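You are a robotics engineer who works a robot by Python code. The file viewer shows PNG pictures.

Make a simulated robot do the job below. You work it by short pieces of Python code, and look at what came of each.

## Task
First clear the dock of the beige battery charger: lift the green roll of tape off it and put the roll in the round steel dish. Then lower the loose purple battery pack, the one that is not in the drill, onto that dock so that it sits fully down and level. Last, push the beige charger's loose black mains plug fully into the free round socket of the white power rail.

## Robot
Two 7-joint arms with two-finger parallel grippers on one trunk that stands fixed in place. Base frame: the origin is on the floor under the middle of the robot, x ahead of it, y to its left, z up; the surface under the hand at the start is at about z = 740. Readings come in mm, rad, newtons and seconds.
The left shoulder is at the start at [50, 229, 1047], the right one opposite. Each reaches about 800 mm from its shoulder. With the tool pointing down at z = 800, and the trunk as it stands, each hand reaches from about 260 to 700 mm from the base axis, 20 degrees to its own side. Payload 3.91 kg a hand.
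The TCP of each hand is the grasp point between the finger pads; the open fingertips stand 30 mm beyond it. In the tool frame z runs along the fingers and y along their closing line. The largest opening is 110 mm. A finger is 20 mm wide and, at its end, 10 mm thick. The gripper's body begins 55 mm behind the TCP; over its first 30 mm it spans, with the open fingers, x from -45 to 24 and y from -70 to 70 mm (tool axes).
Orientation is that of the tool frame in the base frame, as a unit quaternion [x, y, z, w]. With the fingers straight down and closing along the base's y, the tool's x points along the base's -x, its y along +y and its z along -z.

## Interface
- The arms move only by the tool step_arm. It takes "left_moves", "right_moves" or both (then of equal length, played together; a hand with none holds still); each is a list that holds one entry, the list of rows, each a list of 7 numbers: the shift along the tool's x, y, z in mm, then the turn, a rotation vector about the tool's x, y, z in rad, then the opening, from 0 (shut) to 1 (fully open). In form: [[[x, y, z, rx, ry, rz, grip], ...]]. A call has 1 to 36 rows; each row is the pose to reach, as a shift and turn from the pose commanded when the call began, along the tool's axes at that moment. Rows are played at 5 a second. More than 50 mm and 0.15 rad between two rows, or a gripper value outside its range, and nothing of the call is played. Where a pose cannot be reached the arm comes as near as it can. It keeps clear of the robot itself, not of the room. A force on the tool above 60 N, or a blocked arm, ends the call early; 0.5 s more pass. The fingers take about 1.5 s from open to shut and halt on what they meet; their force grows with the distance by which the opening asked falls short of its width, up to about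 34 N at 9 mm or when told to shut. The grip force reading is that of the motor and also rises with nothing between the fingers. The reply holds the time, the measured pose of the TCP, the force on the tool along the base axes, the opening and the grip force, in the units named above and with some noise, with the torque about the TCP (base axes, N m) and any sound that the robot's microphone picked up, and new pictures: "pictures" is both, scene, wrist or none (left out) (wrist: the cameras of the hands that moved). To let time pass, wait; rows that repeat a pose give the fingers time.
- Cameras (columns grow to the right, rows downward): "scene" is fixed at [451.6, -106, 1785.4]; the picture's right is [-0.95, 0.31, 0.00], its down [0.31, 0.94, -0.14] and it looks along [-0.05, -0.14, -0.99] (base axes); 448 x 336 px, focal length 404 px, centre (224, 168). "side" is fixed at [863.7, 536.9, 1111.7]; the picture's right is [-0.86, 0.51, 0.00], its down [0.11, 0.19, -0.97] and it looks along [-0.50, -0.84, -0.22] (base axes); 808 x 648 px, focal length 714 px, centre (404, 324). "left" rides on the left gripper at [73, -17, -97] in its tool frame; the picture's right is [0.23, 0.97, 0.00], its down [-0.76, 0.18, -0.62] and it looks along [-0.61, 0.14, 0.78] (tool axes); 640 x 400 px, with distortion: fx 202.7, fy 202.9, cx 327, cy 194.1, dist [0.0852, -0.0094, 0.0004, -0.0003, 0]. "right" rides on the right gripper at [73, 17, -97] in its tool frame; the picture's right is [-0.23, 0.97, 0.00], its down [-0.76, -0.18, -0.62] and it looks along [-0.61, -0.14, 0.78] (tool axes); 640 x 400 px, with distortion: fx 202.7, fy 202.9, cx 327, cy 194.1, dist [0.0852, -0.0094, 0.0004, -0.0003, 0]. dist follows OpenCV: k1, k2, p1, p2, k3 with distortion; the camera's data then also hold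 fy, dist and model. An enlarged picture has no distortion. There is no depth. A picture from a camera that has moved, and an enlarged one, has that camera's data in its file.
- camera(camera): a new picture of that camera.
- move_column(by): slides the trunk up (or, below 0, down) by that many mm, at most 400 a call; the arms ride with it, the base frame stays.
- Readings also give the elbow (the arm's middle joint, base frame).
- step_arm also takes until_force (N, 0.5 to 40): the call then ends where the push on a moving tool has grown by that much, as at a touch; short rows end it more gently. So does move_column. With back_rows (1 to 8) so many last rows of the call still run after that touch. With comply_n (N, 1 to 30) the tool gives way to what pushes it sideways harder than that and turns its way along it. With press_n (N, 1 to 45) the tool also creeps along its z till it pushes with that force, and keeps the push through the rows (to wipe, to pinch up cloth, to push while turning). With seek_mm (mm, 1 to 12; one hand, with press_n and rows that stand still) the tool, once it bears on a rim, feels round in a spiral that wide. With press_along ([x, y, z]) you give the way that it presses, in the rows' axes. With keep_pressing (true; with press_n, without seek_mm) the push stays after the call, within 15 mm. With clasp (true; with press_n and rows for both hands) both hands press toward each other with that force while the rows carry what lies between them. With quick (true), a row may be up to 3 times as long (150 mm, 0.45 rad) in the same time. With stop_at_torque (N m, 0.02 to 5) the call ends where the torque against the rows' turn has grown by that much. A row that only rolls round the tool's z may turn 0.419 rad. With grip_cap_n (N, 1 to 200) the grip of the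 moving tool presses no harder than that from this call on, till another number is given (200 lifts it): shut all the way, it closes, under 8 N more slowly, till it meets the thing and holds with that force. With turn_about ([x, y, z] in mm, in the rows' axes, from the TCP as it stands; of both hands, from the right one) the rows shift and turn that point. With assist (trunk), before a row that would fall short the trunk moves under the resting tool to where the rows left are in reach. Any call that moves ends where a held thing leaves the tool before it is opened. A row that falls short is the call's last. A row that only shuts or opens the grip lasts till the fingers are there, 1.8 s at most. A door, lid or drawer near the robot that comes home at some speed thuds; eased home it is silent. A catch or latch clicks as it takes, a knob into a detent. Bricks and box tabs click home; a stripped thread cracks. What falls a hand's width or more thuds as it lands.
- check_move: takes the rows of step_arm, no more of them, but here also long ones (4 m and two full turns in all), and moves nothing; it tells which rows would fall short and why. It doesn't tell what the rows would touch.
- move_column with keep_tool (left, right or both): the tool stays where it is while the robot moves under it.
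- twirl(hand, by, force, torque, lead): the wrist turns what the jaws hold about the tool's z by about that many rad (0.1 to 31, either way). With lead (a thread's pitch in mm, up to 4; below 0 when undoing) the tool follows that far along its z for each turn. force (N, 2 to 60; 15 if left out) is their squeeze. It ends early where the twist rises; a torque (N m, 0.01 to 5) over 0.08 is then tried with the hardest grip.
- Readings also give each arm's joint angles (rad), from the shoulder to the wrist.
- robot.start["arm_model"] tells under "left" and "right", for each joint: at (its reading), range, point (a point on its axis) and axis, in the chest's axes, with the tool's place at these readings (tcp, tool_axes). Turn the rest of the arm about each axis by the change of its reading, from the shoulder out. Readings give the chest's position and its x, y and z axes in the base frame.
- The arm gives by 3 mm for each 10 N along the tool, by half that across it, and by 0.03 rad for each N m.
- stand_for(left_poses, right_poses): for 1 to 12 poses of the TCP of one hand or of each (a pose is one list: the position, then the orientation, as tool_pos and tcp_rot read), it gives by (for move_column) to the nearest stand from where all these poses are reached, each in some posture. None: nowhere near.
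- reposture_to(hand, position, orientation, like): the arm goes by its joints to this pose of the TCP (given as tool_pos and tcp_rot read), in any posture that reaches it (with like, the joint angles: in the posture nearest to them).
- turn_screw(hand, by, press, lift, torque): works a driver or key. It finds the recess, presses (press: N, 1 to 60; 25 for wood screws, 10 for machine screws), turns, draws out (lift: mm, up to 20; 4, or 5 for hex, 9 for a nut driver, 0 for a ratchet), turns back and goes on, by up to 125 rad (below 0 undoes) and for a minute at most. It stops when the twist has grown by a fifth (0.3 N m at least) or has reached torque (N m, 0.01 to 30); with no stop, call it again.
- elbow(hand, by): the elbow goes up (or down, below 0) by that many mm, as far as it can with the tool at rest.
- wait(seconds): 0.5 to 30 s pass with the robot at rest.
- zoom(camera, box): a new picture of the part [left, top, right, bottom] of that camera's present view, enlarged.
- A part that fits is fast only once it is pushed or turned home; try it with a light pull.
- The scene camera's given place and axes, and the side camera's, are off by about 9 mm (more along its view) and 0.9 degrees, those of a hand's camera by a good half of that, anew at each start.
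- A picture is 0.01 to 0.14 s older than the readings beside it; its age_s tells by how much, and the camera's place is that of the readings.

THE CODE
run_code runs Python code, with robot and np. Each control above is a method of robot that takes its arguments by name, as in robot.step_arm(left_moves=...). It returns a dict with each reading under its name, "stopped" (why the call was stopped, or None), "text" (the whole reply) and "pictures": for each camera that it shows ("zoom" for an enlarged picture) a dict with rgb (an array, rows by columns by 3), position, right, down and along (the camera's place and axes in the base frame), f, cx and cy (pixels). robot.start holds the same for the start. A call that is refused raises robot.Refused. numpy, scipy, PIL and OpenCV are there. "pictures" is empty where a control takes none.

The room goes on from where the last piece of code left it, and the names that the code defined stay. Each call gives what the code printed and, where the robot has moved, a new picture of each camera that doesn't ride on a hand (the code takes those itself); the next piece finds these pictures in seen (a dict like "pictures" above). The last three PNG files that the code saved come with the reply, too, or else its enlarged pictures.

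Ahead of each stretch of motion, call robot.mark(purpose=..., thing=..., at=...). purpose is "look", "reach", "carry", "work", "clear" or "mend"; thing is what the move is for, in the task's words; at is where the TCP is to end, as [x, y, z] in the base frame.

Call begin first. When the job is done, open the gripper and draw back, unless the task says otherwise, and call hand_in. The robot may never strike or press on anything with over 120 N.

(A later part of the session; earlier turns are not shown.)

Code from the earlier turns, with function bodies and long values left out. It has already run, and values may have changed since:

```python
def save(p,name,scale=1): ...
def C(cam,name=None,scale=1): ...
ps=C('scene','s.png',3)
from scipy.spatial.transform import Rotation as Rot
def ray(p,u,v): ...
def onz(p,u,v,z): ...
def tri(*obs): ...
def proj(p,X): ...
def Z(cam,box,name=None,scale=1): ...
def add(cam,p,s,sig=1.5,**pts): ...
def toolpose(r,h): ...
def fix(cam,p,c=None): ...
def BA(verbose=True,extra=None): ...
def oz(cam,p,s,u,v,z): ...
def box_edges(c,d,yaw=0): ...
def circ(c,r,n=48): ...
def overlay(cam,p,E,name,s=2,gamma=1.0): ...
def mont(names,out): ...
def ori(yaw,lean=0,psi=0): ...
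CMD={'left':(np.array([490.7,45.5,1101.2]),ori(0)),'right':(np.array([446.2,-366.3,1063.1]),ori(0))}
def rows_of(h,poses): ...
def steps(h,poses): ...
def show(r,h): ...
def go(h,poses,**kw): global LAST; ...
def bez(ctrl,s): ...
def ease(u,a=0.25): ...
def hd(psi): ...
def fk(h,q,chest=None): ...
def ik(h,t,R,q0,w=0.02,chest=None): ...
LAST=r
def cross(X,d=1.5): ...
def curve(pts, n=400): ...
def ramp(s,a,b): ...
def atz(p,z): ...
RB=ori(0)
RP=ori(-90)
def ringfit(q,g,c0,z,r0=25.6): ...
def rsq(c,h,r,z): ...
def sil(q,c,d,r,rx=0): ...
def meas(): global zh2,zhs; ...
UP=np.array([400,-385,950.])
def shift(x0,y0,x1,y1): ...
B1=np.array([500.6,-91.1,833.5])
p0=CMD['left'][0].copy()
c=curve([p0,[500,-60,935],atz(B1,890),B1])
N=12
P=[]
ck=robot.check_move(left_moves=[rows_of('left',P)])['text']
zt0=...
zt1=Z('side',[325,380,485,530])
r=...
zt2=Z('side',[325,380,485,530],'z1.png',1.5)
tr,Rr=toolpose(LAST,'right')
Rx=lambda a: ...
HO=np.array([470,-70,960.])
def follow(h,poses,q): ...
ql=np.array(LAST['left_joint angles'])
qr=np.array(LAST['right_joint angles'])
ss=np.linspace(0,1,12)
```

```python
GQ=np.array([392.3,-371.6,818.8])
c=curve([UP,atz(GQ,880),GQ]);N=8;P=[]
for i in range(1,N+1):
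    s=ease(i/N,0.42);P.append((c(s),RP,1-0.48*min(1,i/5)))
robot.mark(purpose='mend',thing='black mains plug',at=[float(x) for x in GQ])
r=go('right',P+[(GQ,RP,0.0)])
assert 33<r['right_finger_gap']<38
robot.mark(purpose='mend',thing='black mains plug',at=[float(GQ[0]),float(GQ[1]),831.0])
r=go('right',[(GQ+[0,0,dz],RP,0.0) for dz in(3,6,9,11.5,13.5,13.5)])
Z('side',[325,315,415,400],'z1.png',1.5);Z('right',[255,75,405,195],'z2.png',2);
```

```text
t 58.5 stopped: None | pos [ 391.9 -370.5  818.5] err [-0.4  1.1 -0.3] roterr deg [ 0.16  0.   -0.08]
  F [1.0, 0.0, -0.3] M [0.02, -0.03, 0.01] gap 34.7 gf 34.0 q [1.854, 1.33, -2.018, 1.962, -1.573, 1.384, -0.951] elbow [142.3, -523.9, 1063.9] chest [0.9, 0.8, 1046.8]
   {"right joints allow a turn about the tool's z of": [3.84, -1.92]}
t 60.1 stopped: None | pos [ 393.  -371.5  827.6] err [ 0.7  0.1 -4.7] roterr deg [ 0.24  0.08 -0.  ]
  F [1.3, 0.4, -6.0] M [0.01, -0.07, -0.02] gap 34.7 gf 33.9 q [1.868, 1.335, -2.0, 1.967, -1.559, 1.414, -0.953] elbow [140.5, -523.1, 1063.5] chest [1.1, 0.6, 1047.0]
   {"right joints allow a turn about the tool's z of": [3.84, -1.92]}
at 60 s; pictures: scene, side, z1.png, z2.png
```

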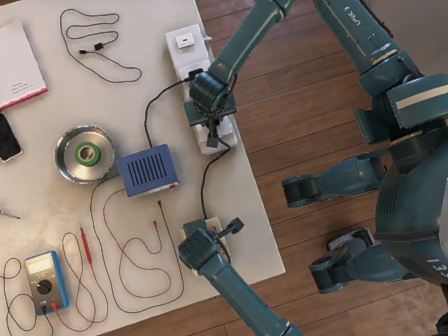

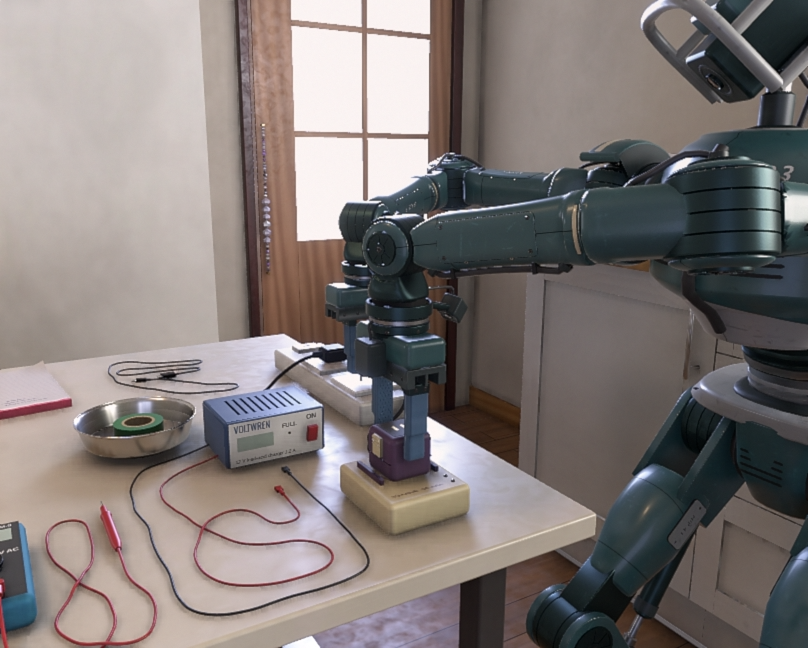

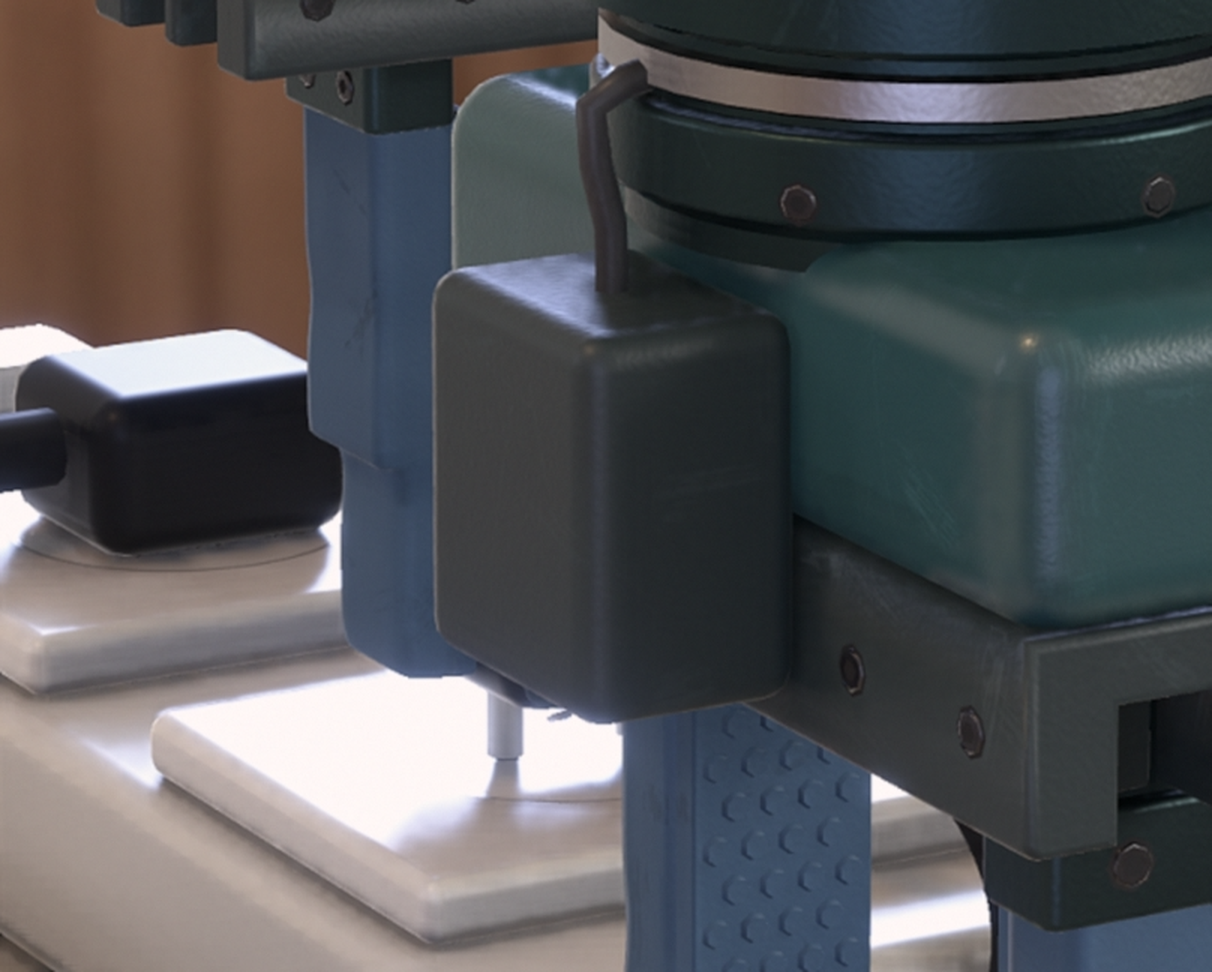

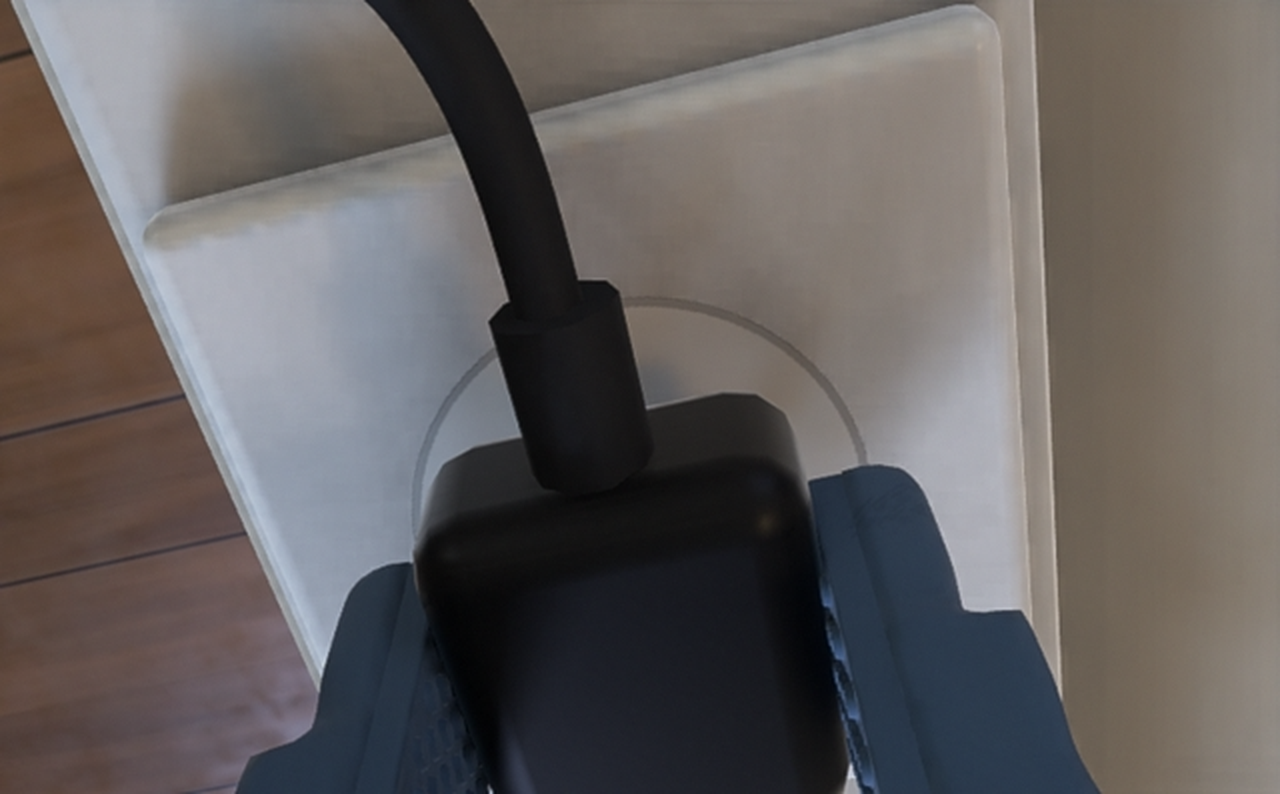

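```python
def go2(PL_,PR_,**kw):
    global LAST
    r=robot.step_arm(left_moves=[rows_of('left',PL_)],right_moves=[rows_of('right',PR_)],**kw);LAST=r
    for h,P in(('left',PL_),('right',PR_)):
        CMD[h]=(np.array(P[-1][0],float),P[-1][1]);show(r,h)
        if r['stopped']: CMD[h]=toolpose(r,h)
    return r
pl0=CMD['left'][0].copy();pr0=CMD['right'][0].copy()
HL=HO+[0,33,0];HR=HO-[0,33,0];HRp=HR-[0,45,0]
RHL=Rx(-90)@RB;RHR=Rx(90)@ori(-180)
cl=curve([pl0,atz(pl0,890),HL]);cr=curve([pr0,atz(pr0,930),[460,-270,960],HRp])
N=26;PLs=[];PRs=[]
for i in range(1,N+1):
    s=ease(i/N,0.22);w=ease((i-4)/(N-5),0.17)
    PRs.append((cr(s),Rx(90*w)@ori(-90-90*w),0.52+0.23*ramp(i/N,.1,.4)))
    s=ease(i/20,0.3);w=ease((i-4)/17,0.25)
    PLs.append((cl(s),Rx(-90*w)@RB,0.0))
PRs=[(pr0-[0,0,2],RP,0.0),(pr0-[0,0,2],RP,0.52)]+PRs;PLs=[(pl0,RB,0.0)]*2+PLs
print(steps('left',PLs),steps('right',PRs))
ck=robot.check_move(left_moves=[rows_of('left',PLs+[(HL,RHL,0)])],right_moves=[rows_of('right',PRs+[(HR,RHR,0.75)])])['text'];print(ck)
```

```text
(np.float64(10.194721729192679), 0.12319971190548246) (np.float64(15.785194684540766), 0.12742773750292732)
every row is in reach
at 60 s; pictures: scene, side
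```

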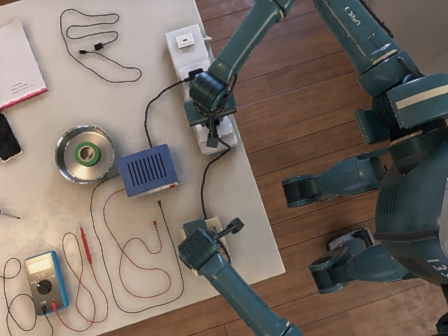

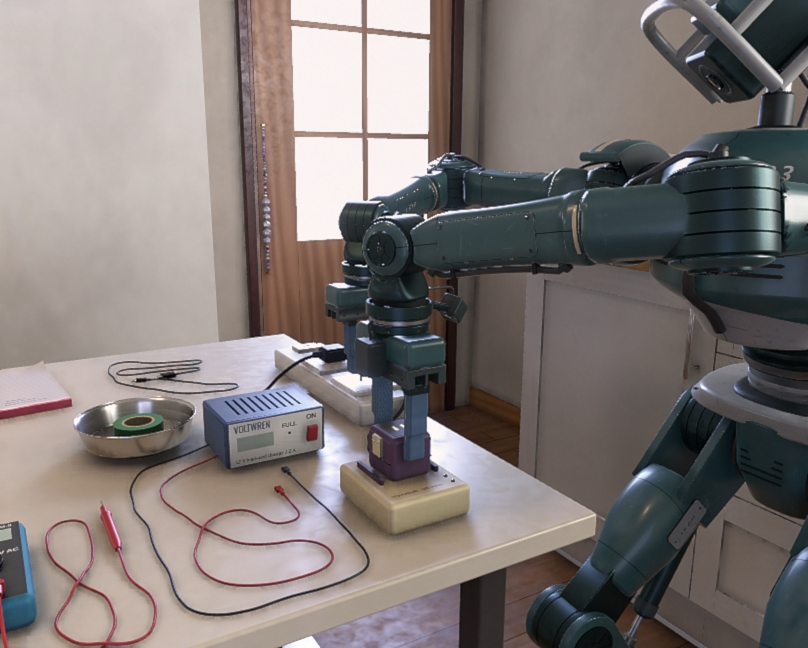

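```python
robot.mark(purpose='mend',thing='loose purple battery pack',at=[float(x) for x in HL])
r=go2(PLs,PRs)
tl,Rl=toolpose(r,'left');PC=tl+Rl@[0.5,0,33];print(PC)
E=box_edges(PC,[52,50,56])
u,v=proj(fix('scene',ps),PC);z=Z('scene',[u-50,max(v-50,0),u+50,min(v+35,335)]);overlay('scene',z,E,'z1.png',2.5)
z=Z('right',[230,110,440,270]);overlay('right',z,E,'z2.png',2)
Z('side',[280,230,520,430],'z3.png',1.5);
```

```text
t 66.3 stopped: None | pos [470.4 -36.4 960. ] err [0.4 0.6 0. ] roterr deg [0.24 0.16 0.16]
  F [0.3, -1.0, -1.8] M [0.06, -0.02, -0.01] gap 55.0 gf 33.6 q [0.932, 0.538, -0.965, 1.689, -0.866, 0.703, -2.71] elbow [277.2, 375.7, 891.7] chest [0.0, 0.7, 1045.5]
   {"left joints allow a turn about the tool's z of": [0.349, -6.283], "right joints allow a turn about the tool's z of": [3.665, -3.491]}
t 66.3 stopped: None | pos [ 469.6 -147.2  959.4] err [-0.4  0.8 -0.6] roterr deg [-0.16  0.16 -0.  ]
  F [-0.2, -0.1, -0.2] M [0.0, 0.0, 0.01] gap 83.0 gf 0.0 q [1.52, 1.049, -1.775, 1.655, 0.119, 0.977, -0.295] elbow [220.2, -488.8, 1030.6] chest [0.0, 0.7, 1045.5]
   {"left joints allow a turn about the tool's z of": [0.349, -6.283], "right joints allow a turn about the tool's z of": [3.665, -3.491]}
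[469.99 -69.4  959.86]
at 66 s; pictures: scene, side, z1.png, z2.png, z3.png
```

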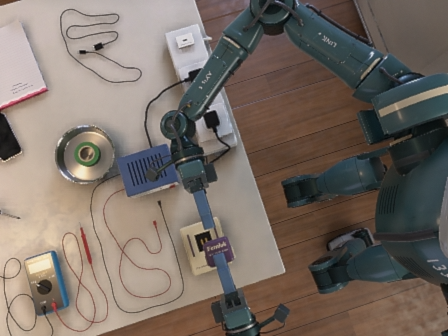

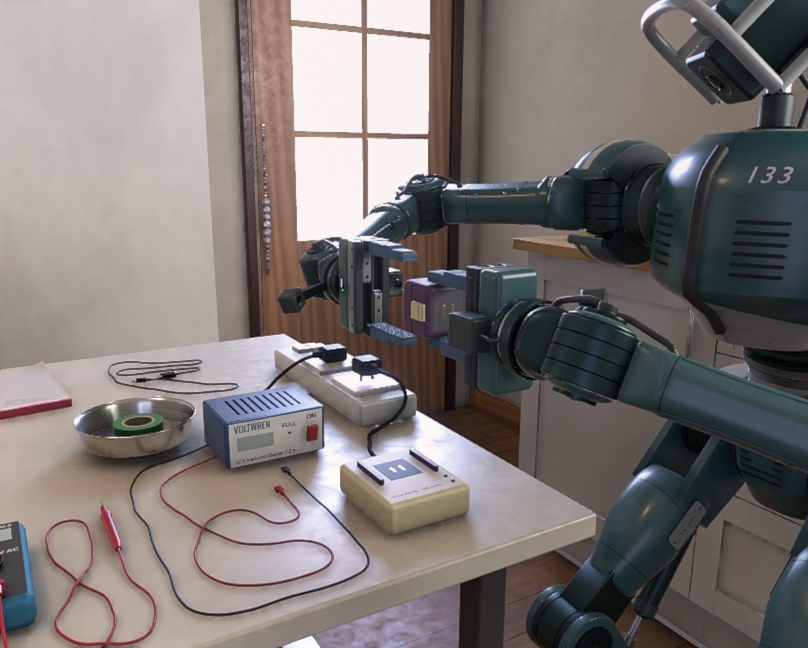

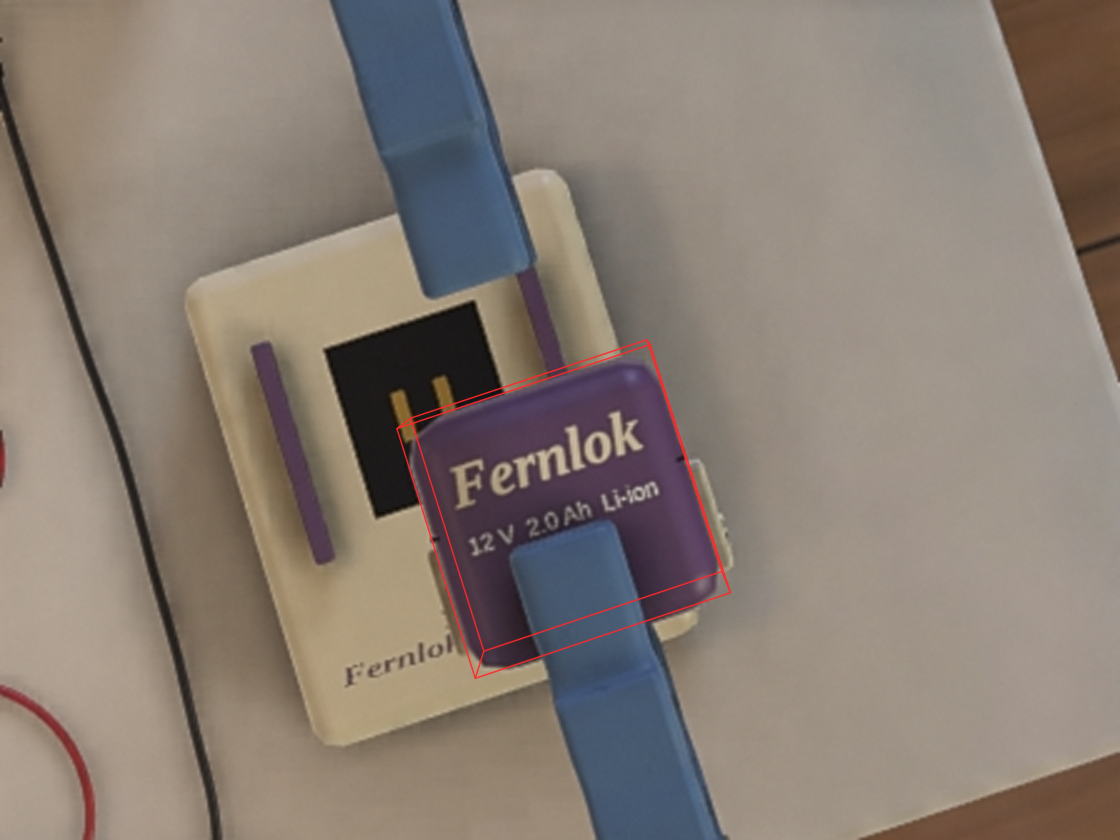

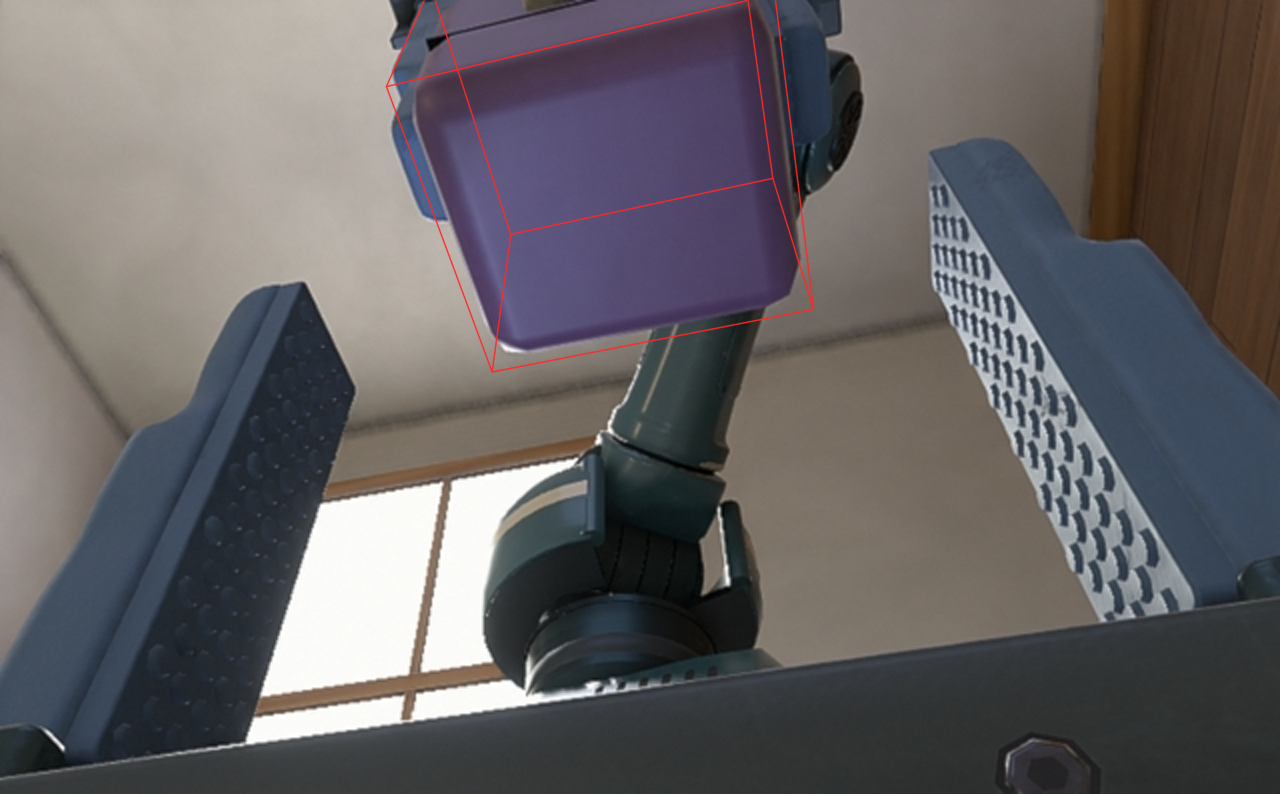

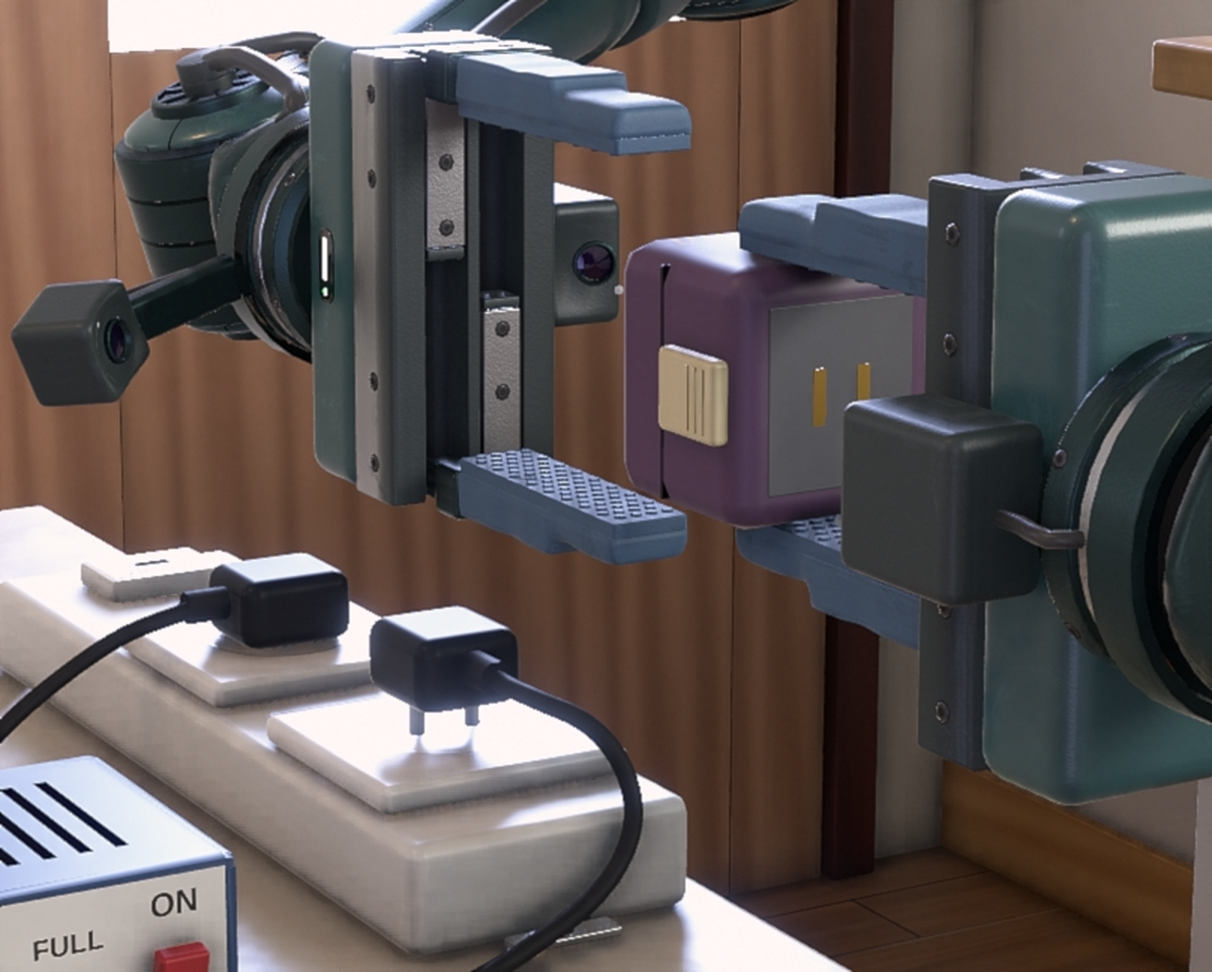

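```python
HR=np.array([470.2,-103,960.2])
P=[(HRp+(HR-HRp)*ease(i/5,.4),RHR,0.75-0.07*min(1,i/2)) for i in range(1,6)]
robot.mark(purpose='mend',thing='loose purple battery pack',at=[float(x) for x in HR])
r=go('right',P+[(HR,RHR,0.0)]);show(r,'left')
z=Z('scene',[u-50,max(v-50,0),u+50,min(v+35,335)],'z1.png',2.5)
Z('side',[280,230,520,430],'z3.png',1.5);
```

```text
t 68.7 stopped: None | pos [ 471.  -102.9  957.7] err [ 0.8  0.1 -2.5] roterr deg [ 0.   -0.08 -0.41]
  F [0.3, 0.4, 1.4] M [0.02, -0.03, -0.07] gap 55.4 gf 33.8 q [1.497, 0.969, -1.758, 1.695, 0.141, 0.853, -0.319] elbow [242.0, -477.0, 1031.0] chest [0.6, -0.2, 1050.0]
   {"right joints allow a turn about the tool's z of": [3.665, -3.491]}
t 68.7 stopped: None | pos [470.5 -36.4 959.8] err [ 0.5  0.6 -0.2] roterr deg [0.4  0.16 0.32]
  F [-0.8, 0.0, -1.8] M [0.11, -0.01, 0.0] gap 55.0 gf 33.8 q [0.925, 0.538, -0.967, 1.688, -0.867, 0.702, -2.717] elbow [274.2, 371.2, 891.5] chest [0.6, -0.2, 1050.0]
   {"right joints allow a turn about the tool's z of": [3.665, -3.491]}
at 69 s; pictures: scene, side, z1.png, z3.png
```

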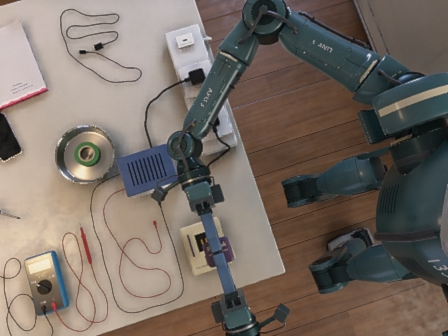

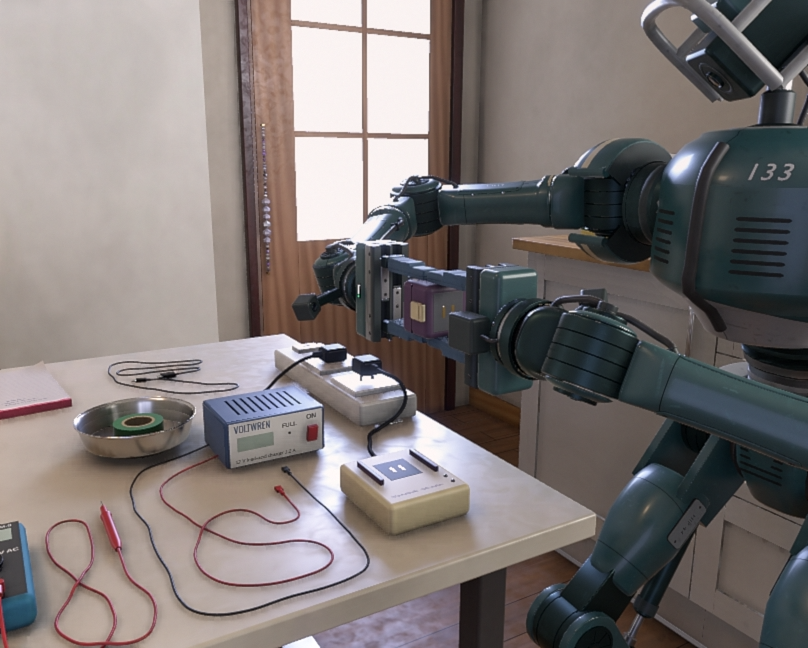

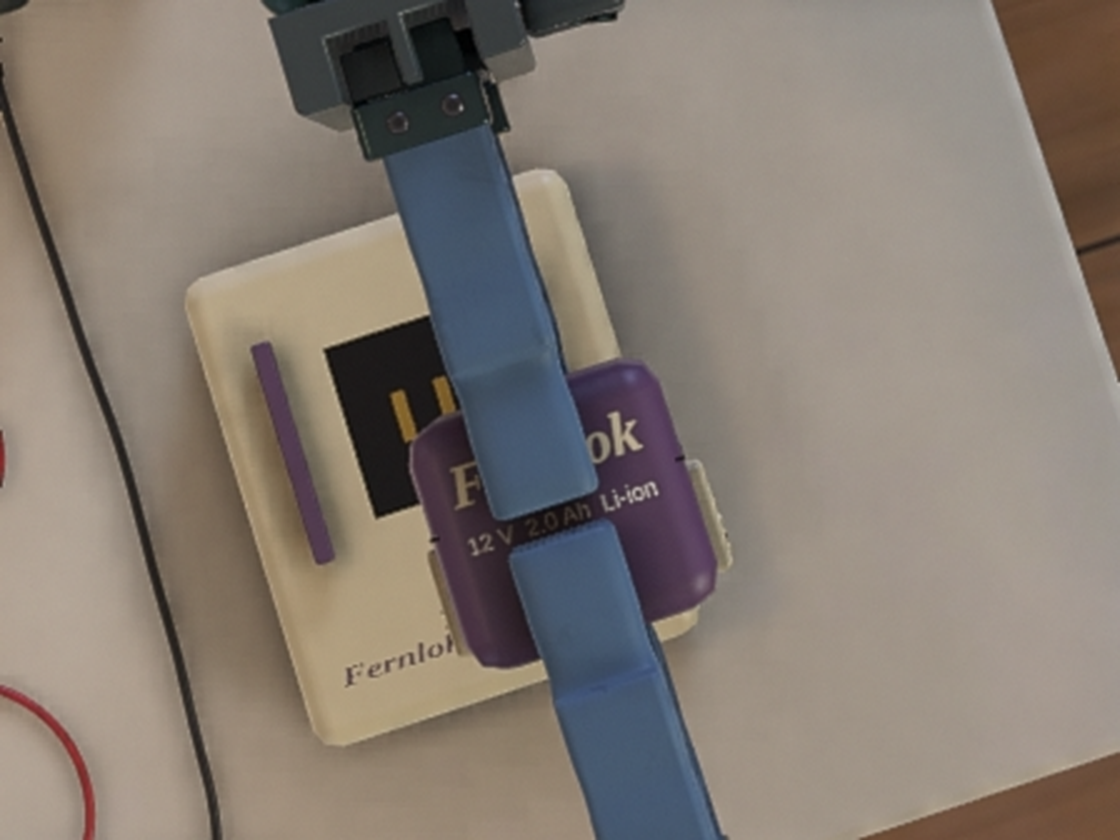

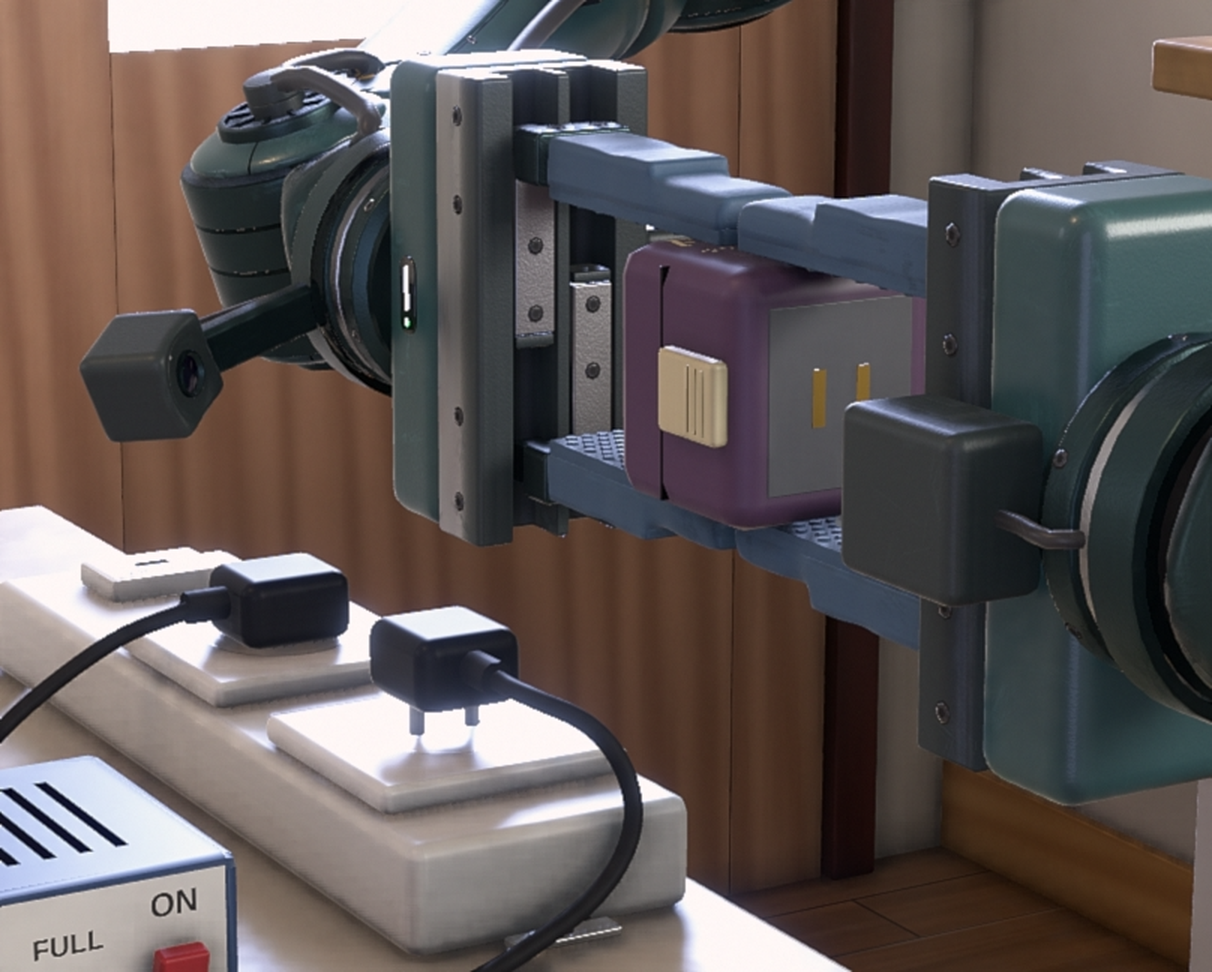

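```python
PARK=np.array([410,90,940.]);RDK=ori(-180);H2=np.array([501.8,-92.2,846.])
cl=curve([HL,HL+[0,60,0],PARK]);cr=curve([HR,[495,-95,950],atz(H2,900),H2])
N=20;PLs=[(HL,RHL,0.72)];PRs=[(HR,RHR,0.0)]
for i in range(1,N+1):
    s=ease(i/14,0.25);w=ease((i-3)/16,0.2)
    PLs.append((cl(s),Rx(-90*(1-w))@RB,0.72+0.28*min(1,i/5)))
    s=ease((i-3)/(N-3),0.4);w=ease((i-3)/15,0.2)
    PRs.append((cr(s),Rx(90*(1-w))@RDK,0.0))
print(steps('left',PLs),steps('right',PRs));print(np.array([np.r_[a[0],b[0]] for a,b in zip(PLs,PRs)]).round())
ck=robot.check_move(left_moves=[rows_of('left',PLs)],right_moves=[rows_of('right',PRs)])['text'];print(ck)
if 'every row' in ck and max(steps('left',PLs)[1],steps('right',PRs)[1])<.15:
    robot.mark(purpose='carry',thing='loose purple battery pack',at=[float(x) for x in H2])
    r=go2(PLs,PRs)
    t,R=toolpose(r,'right');PC=t+R@[-1.3,0,33.5];print(PC)
    E=box_edges(PC,[52,56,50])+box_edges([500.6,-92.25,775.1],[52,56,0])
    zq=Z('side',[325,380,485,530]);zq2=Z('right',[215,70,435,250])
    overlay('side',zq,E,'z1.png',1.5);overlay('right',zq2,E,'z2.png',2)
```

```text
(np.float64(13.834550258740666), 0.12271846303085142) (np.float64(12.516955839521353), 0.13089969389957498)
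[[ 470.  -37.  960.  470. -103.  960.]
 [ 470.  -35.  960.  470. -103.  960.]
 [ 470.  -29.  960.  470. -103.  960.]
 [ 469.  -19.  960.  470. -103.  960.]
 [ 466.   -6.  959.  471. -103.  960.]
 [ 462.    7.  957.  473. -102.  959.]
 [ 457.   20.  956.  477. -101.  957.]
 [ 451.   32.  954.  483.  -99.  953.]
 [ 445.   44.  952.  488.  -97.  948.]
 [ 437.   55.  949.  494.  -95.  940.]
 [ 429.   67.  946.  498.  -94.  928.]
 [ 421.   77.  944.  499.  -93.  916.]
 [ 415.   84.  942.  500.  -93.  904.]
 [ 411.   89.  940.  501.  -93.  891.]
 [ 410.   90.  940.  501.  -92.  879.]
 [ 410.   90.  940.  502.  -92.  869.]
 [ 410.   90.  940.  502.  -92.  861.]
 [ 410.   90.  940.  502.  -92.  854.]
 [ 410.   90.  940.  502.  -92.  850.]
 [ 410.   90.  940.  502.  -92.  847.]
 [ 410.   90.  940.  502.  -92.  846.]]
every row is in reach
t 73.8 stopped: None | pos [410.   89.2 939.9] err [ 0.  -0.8 -0.1] roterr deg [-0.11  0.11  0.23]
  F [0.2, 0.0, -0.1] M [0.0, 0.03, 0.03] gap 109.9 gf 0.0 q [1.726, 0.553, -1.491, 1.869, -1.395, 1.684, -1.806] elbow [319.9, 377.6, 1088.0] chest [0.1, 0.1, 1047.6]
   {"left joints allow a turn about the tool's z of": [1.222, -4.887], "right joints allow a turn about the tool's z of": [2.269, -4.014]}
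t 73.8 stopped: None | pos [502.  -91.5 845.1] err [ 0.2  0.7 -0.9] roterr deg [-0.11  0.11 -0.11]
  F [0.0, 0.2, -1.5] M [-0.01, -0.01, 0.02] gap 55.4 gf 33.5 q [1.981, 0.302, -2.222, 1.501, -1.093, 1.126, 0.96] elbow [330.9, -305.5, 1156.8] chest [0.1, 0.1, 1047.6]
   {"left joints allow a turn about the tool's z of": [1.222, -4.887], "right joints allow a turn about the tool's z of": [2.269, -4.014]}
[500.63 -91.56 811.6 ]
at 74 s; pictures: scene, side, z1.png, z2.png
```

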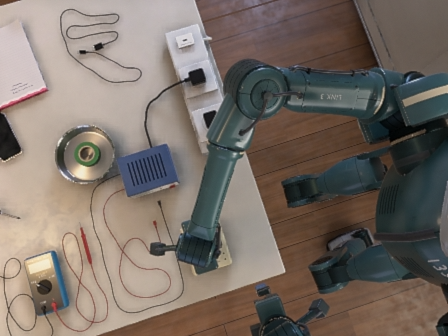

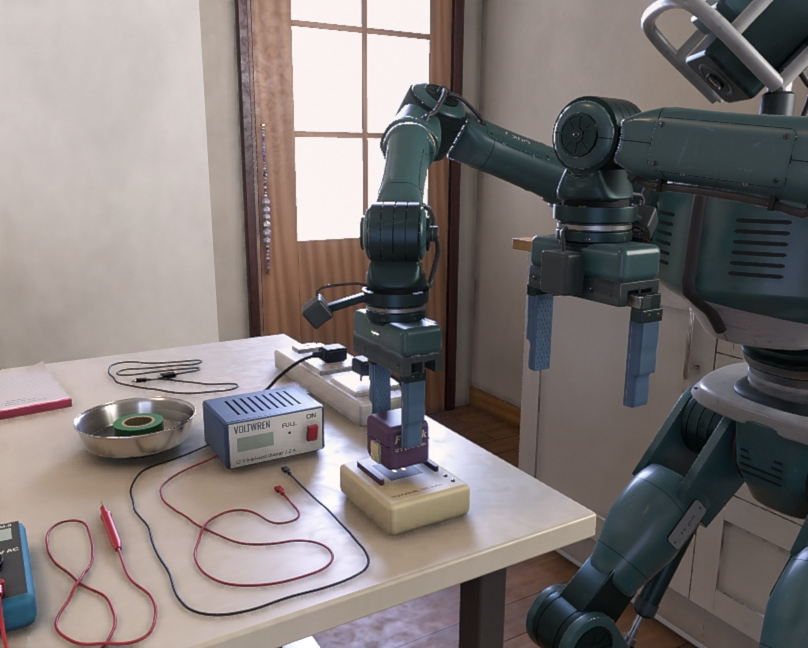

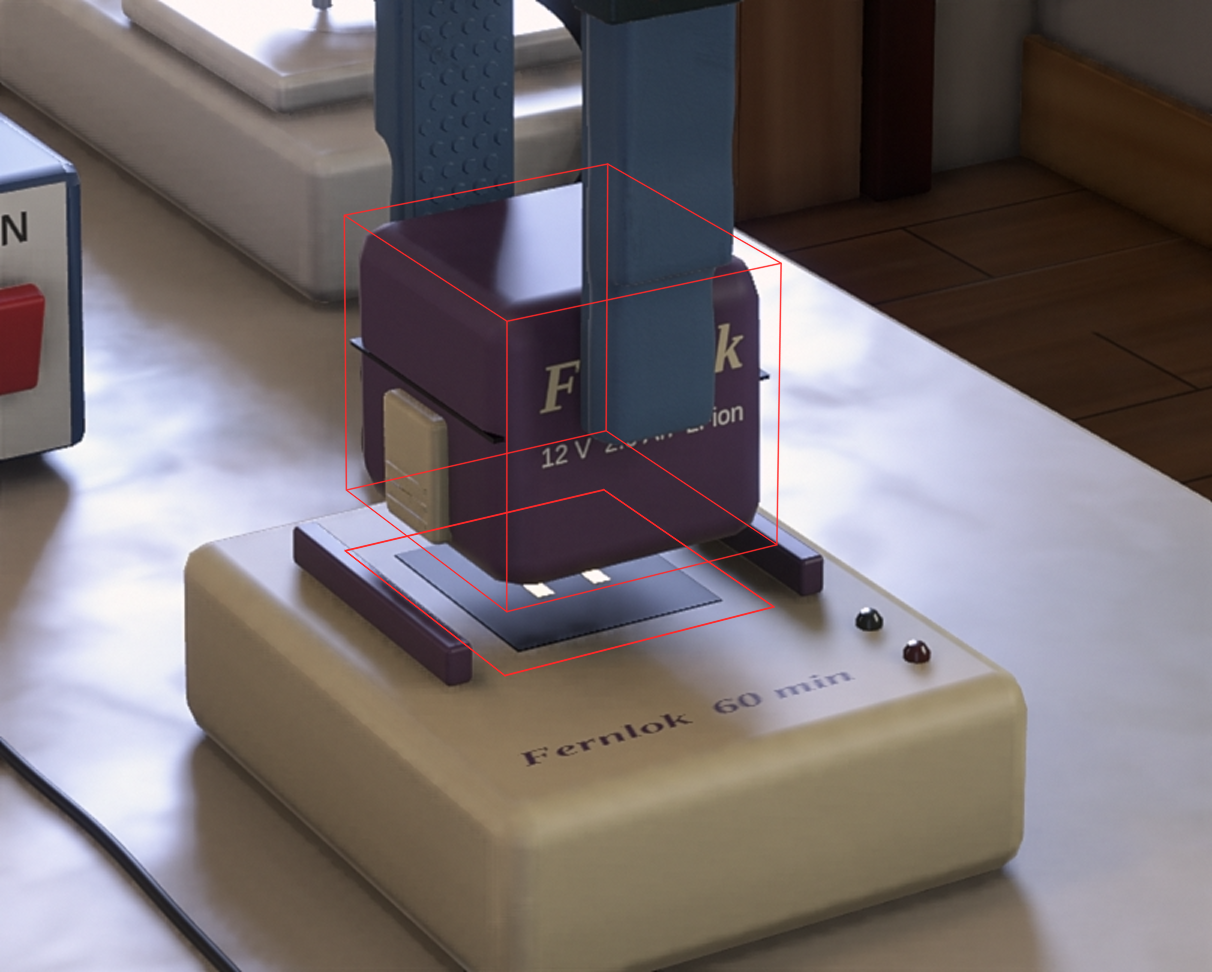

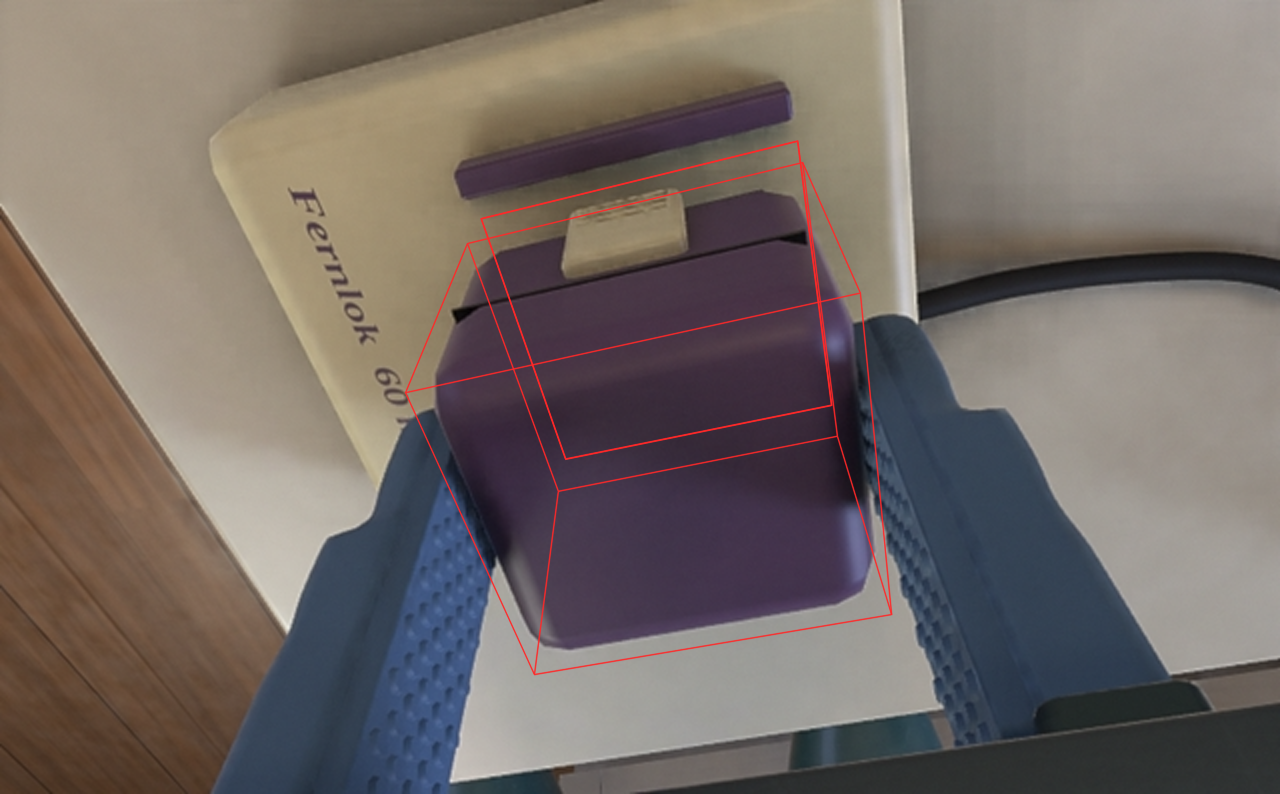

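```python
D2=H2+[0,-0.2,0]
robot.mark(purpose='carry',thing='loose purple battery pack',at=[float(D2[0]),float(D2[1]),833.0])
P=[(atz(D2,z),RDK,0.0) for z in (842,838.5,835.5,833,831,829,827.5,826)]
r=go('right',P,until_force=10)
zt0=Z('side',[325,380,485,530]);overlay('side',zt0,box_edges([500.6,-92.25,800.1],[52,56,50]),'z1.png',1.5)
Z('right',[215,70,435,250],'z2.png',2);
```

```text
t 75.8 stopped: stopped in row 7 (right hand): the force on the tool changed by as much as was asked; the commanded pose now lies on the row's line, as far along as the tool got | pos [501.9 -91.6 834. ] err [0.1 0.8 8. ] roterr deg [-0.46 -0.23 -0.46]
  F [-4.4, -2.1, 2.9] M [-0.01, -0.02, 0.03] gap 55.5 gf 33.0 q [1.965, 0.293, -2.232, 1.503, -1.114, 1.105, 0.977] elbow [334.3, -303.4, 1153.4] chest [-0.3, -0.1, 1046.9]
   {"right joints allow a turn about the tool's z of": [2.094, -4.014], 'heard': 'snap', 'stopped in row 7 (right hand)': "the force on the tool changed by as much as was asked; the commanded pose now lies on the row's line, as far along as the tool got"}
at 76 s; pictures: scene, side, z1.png, z2.png
```

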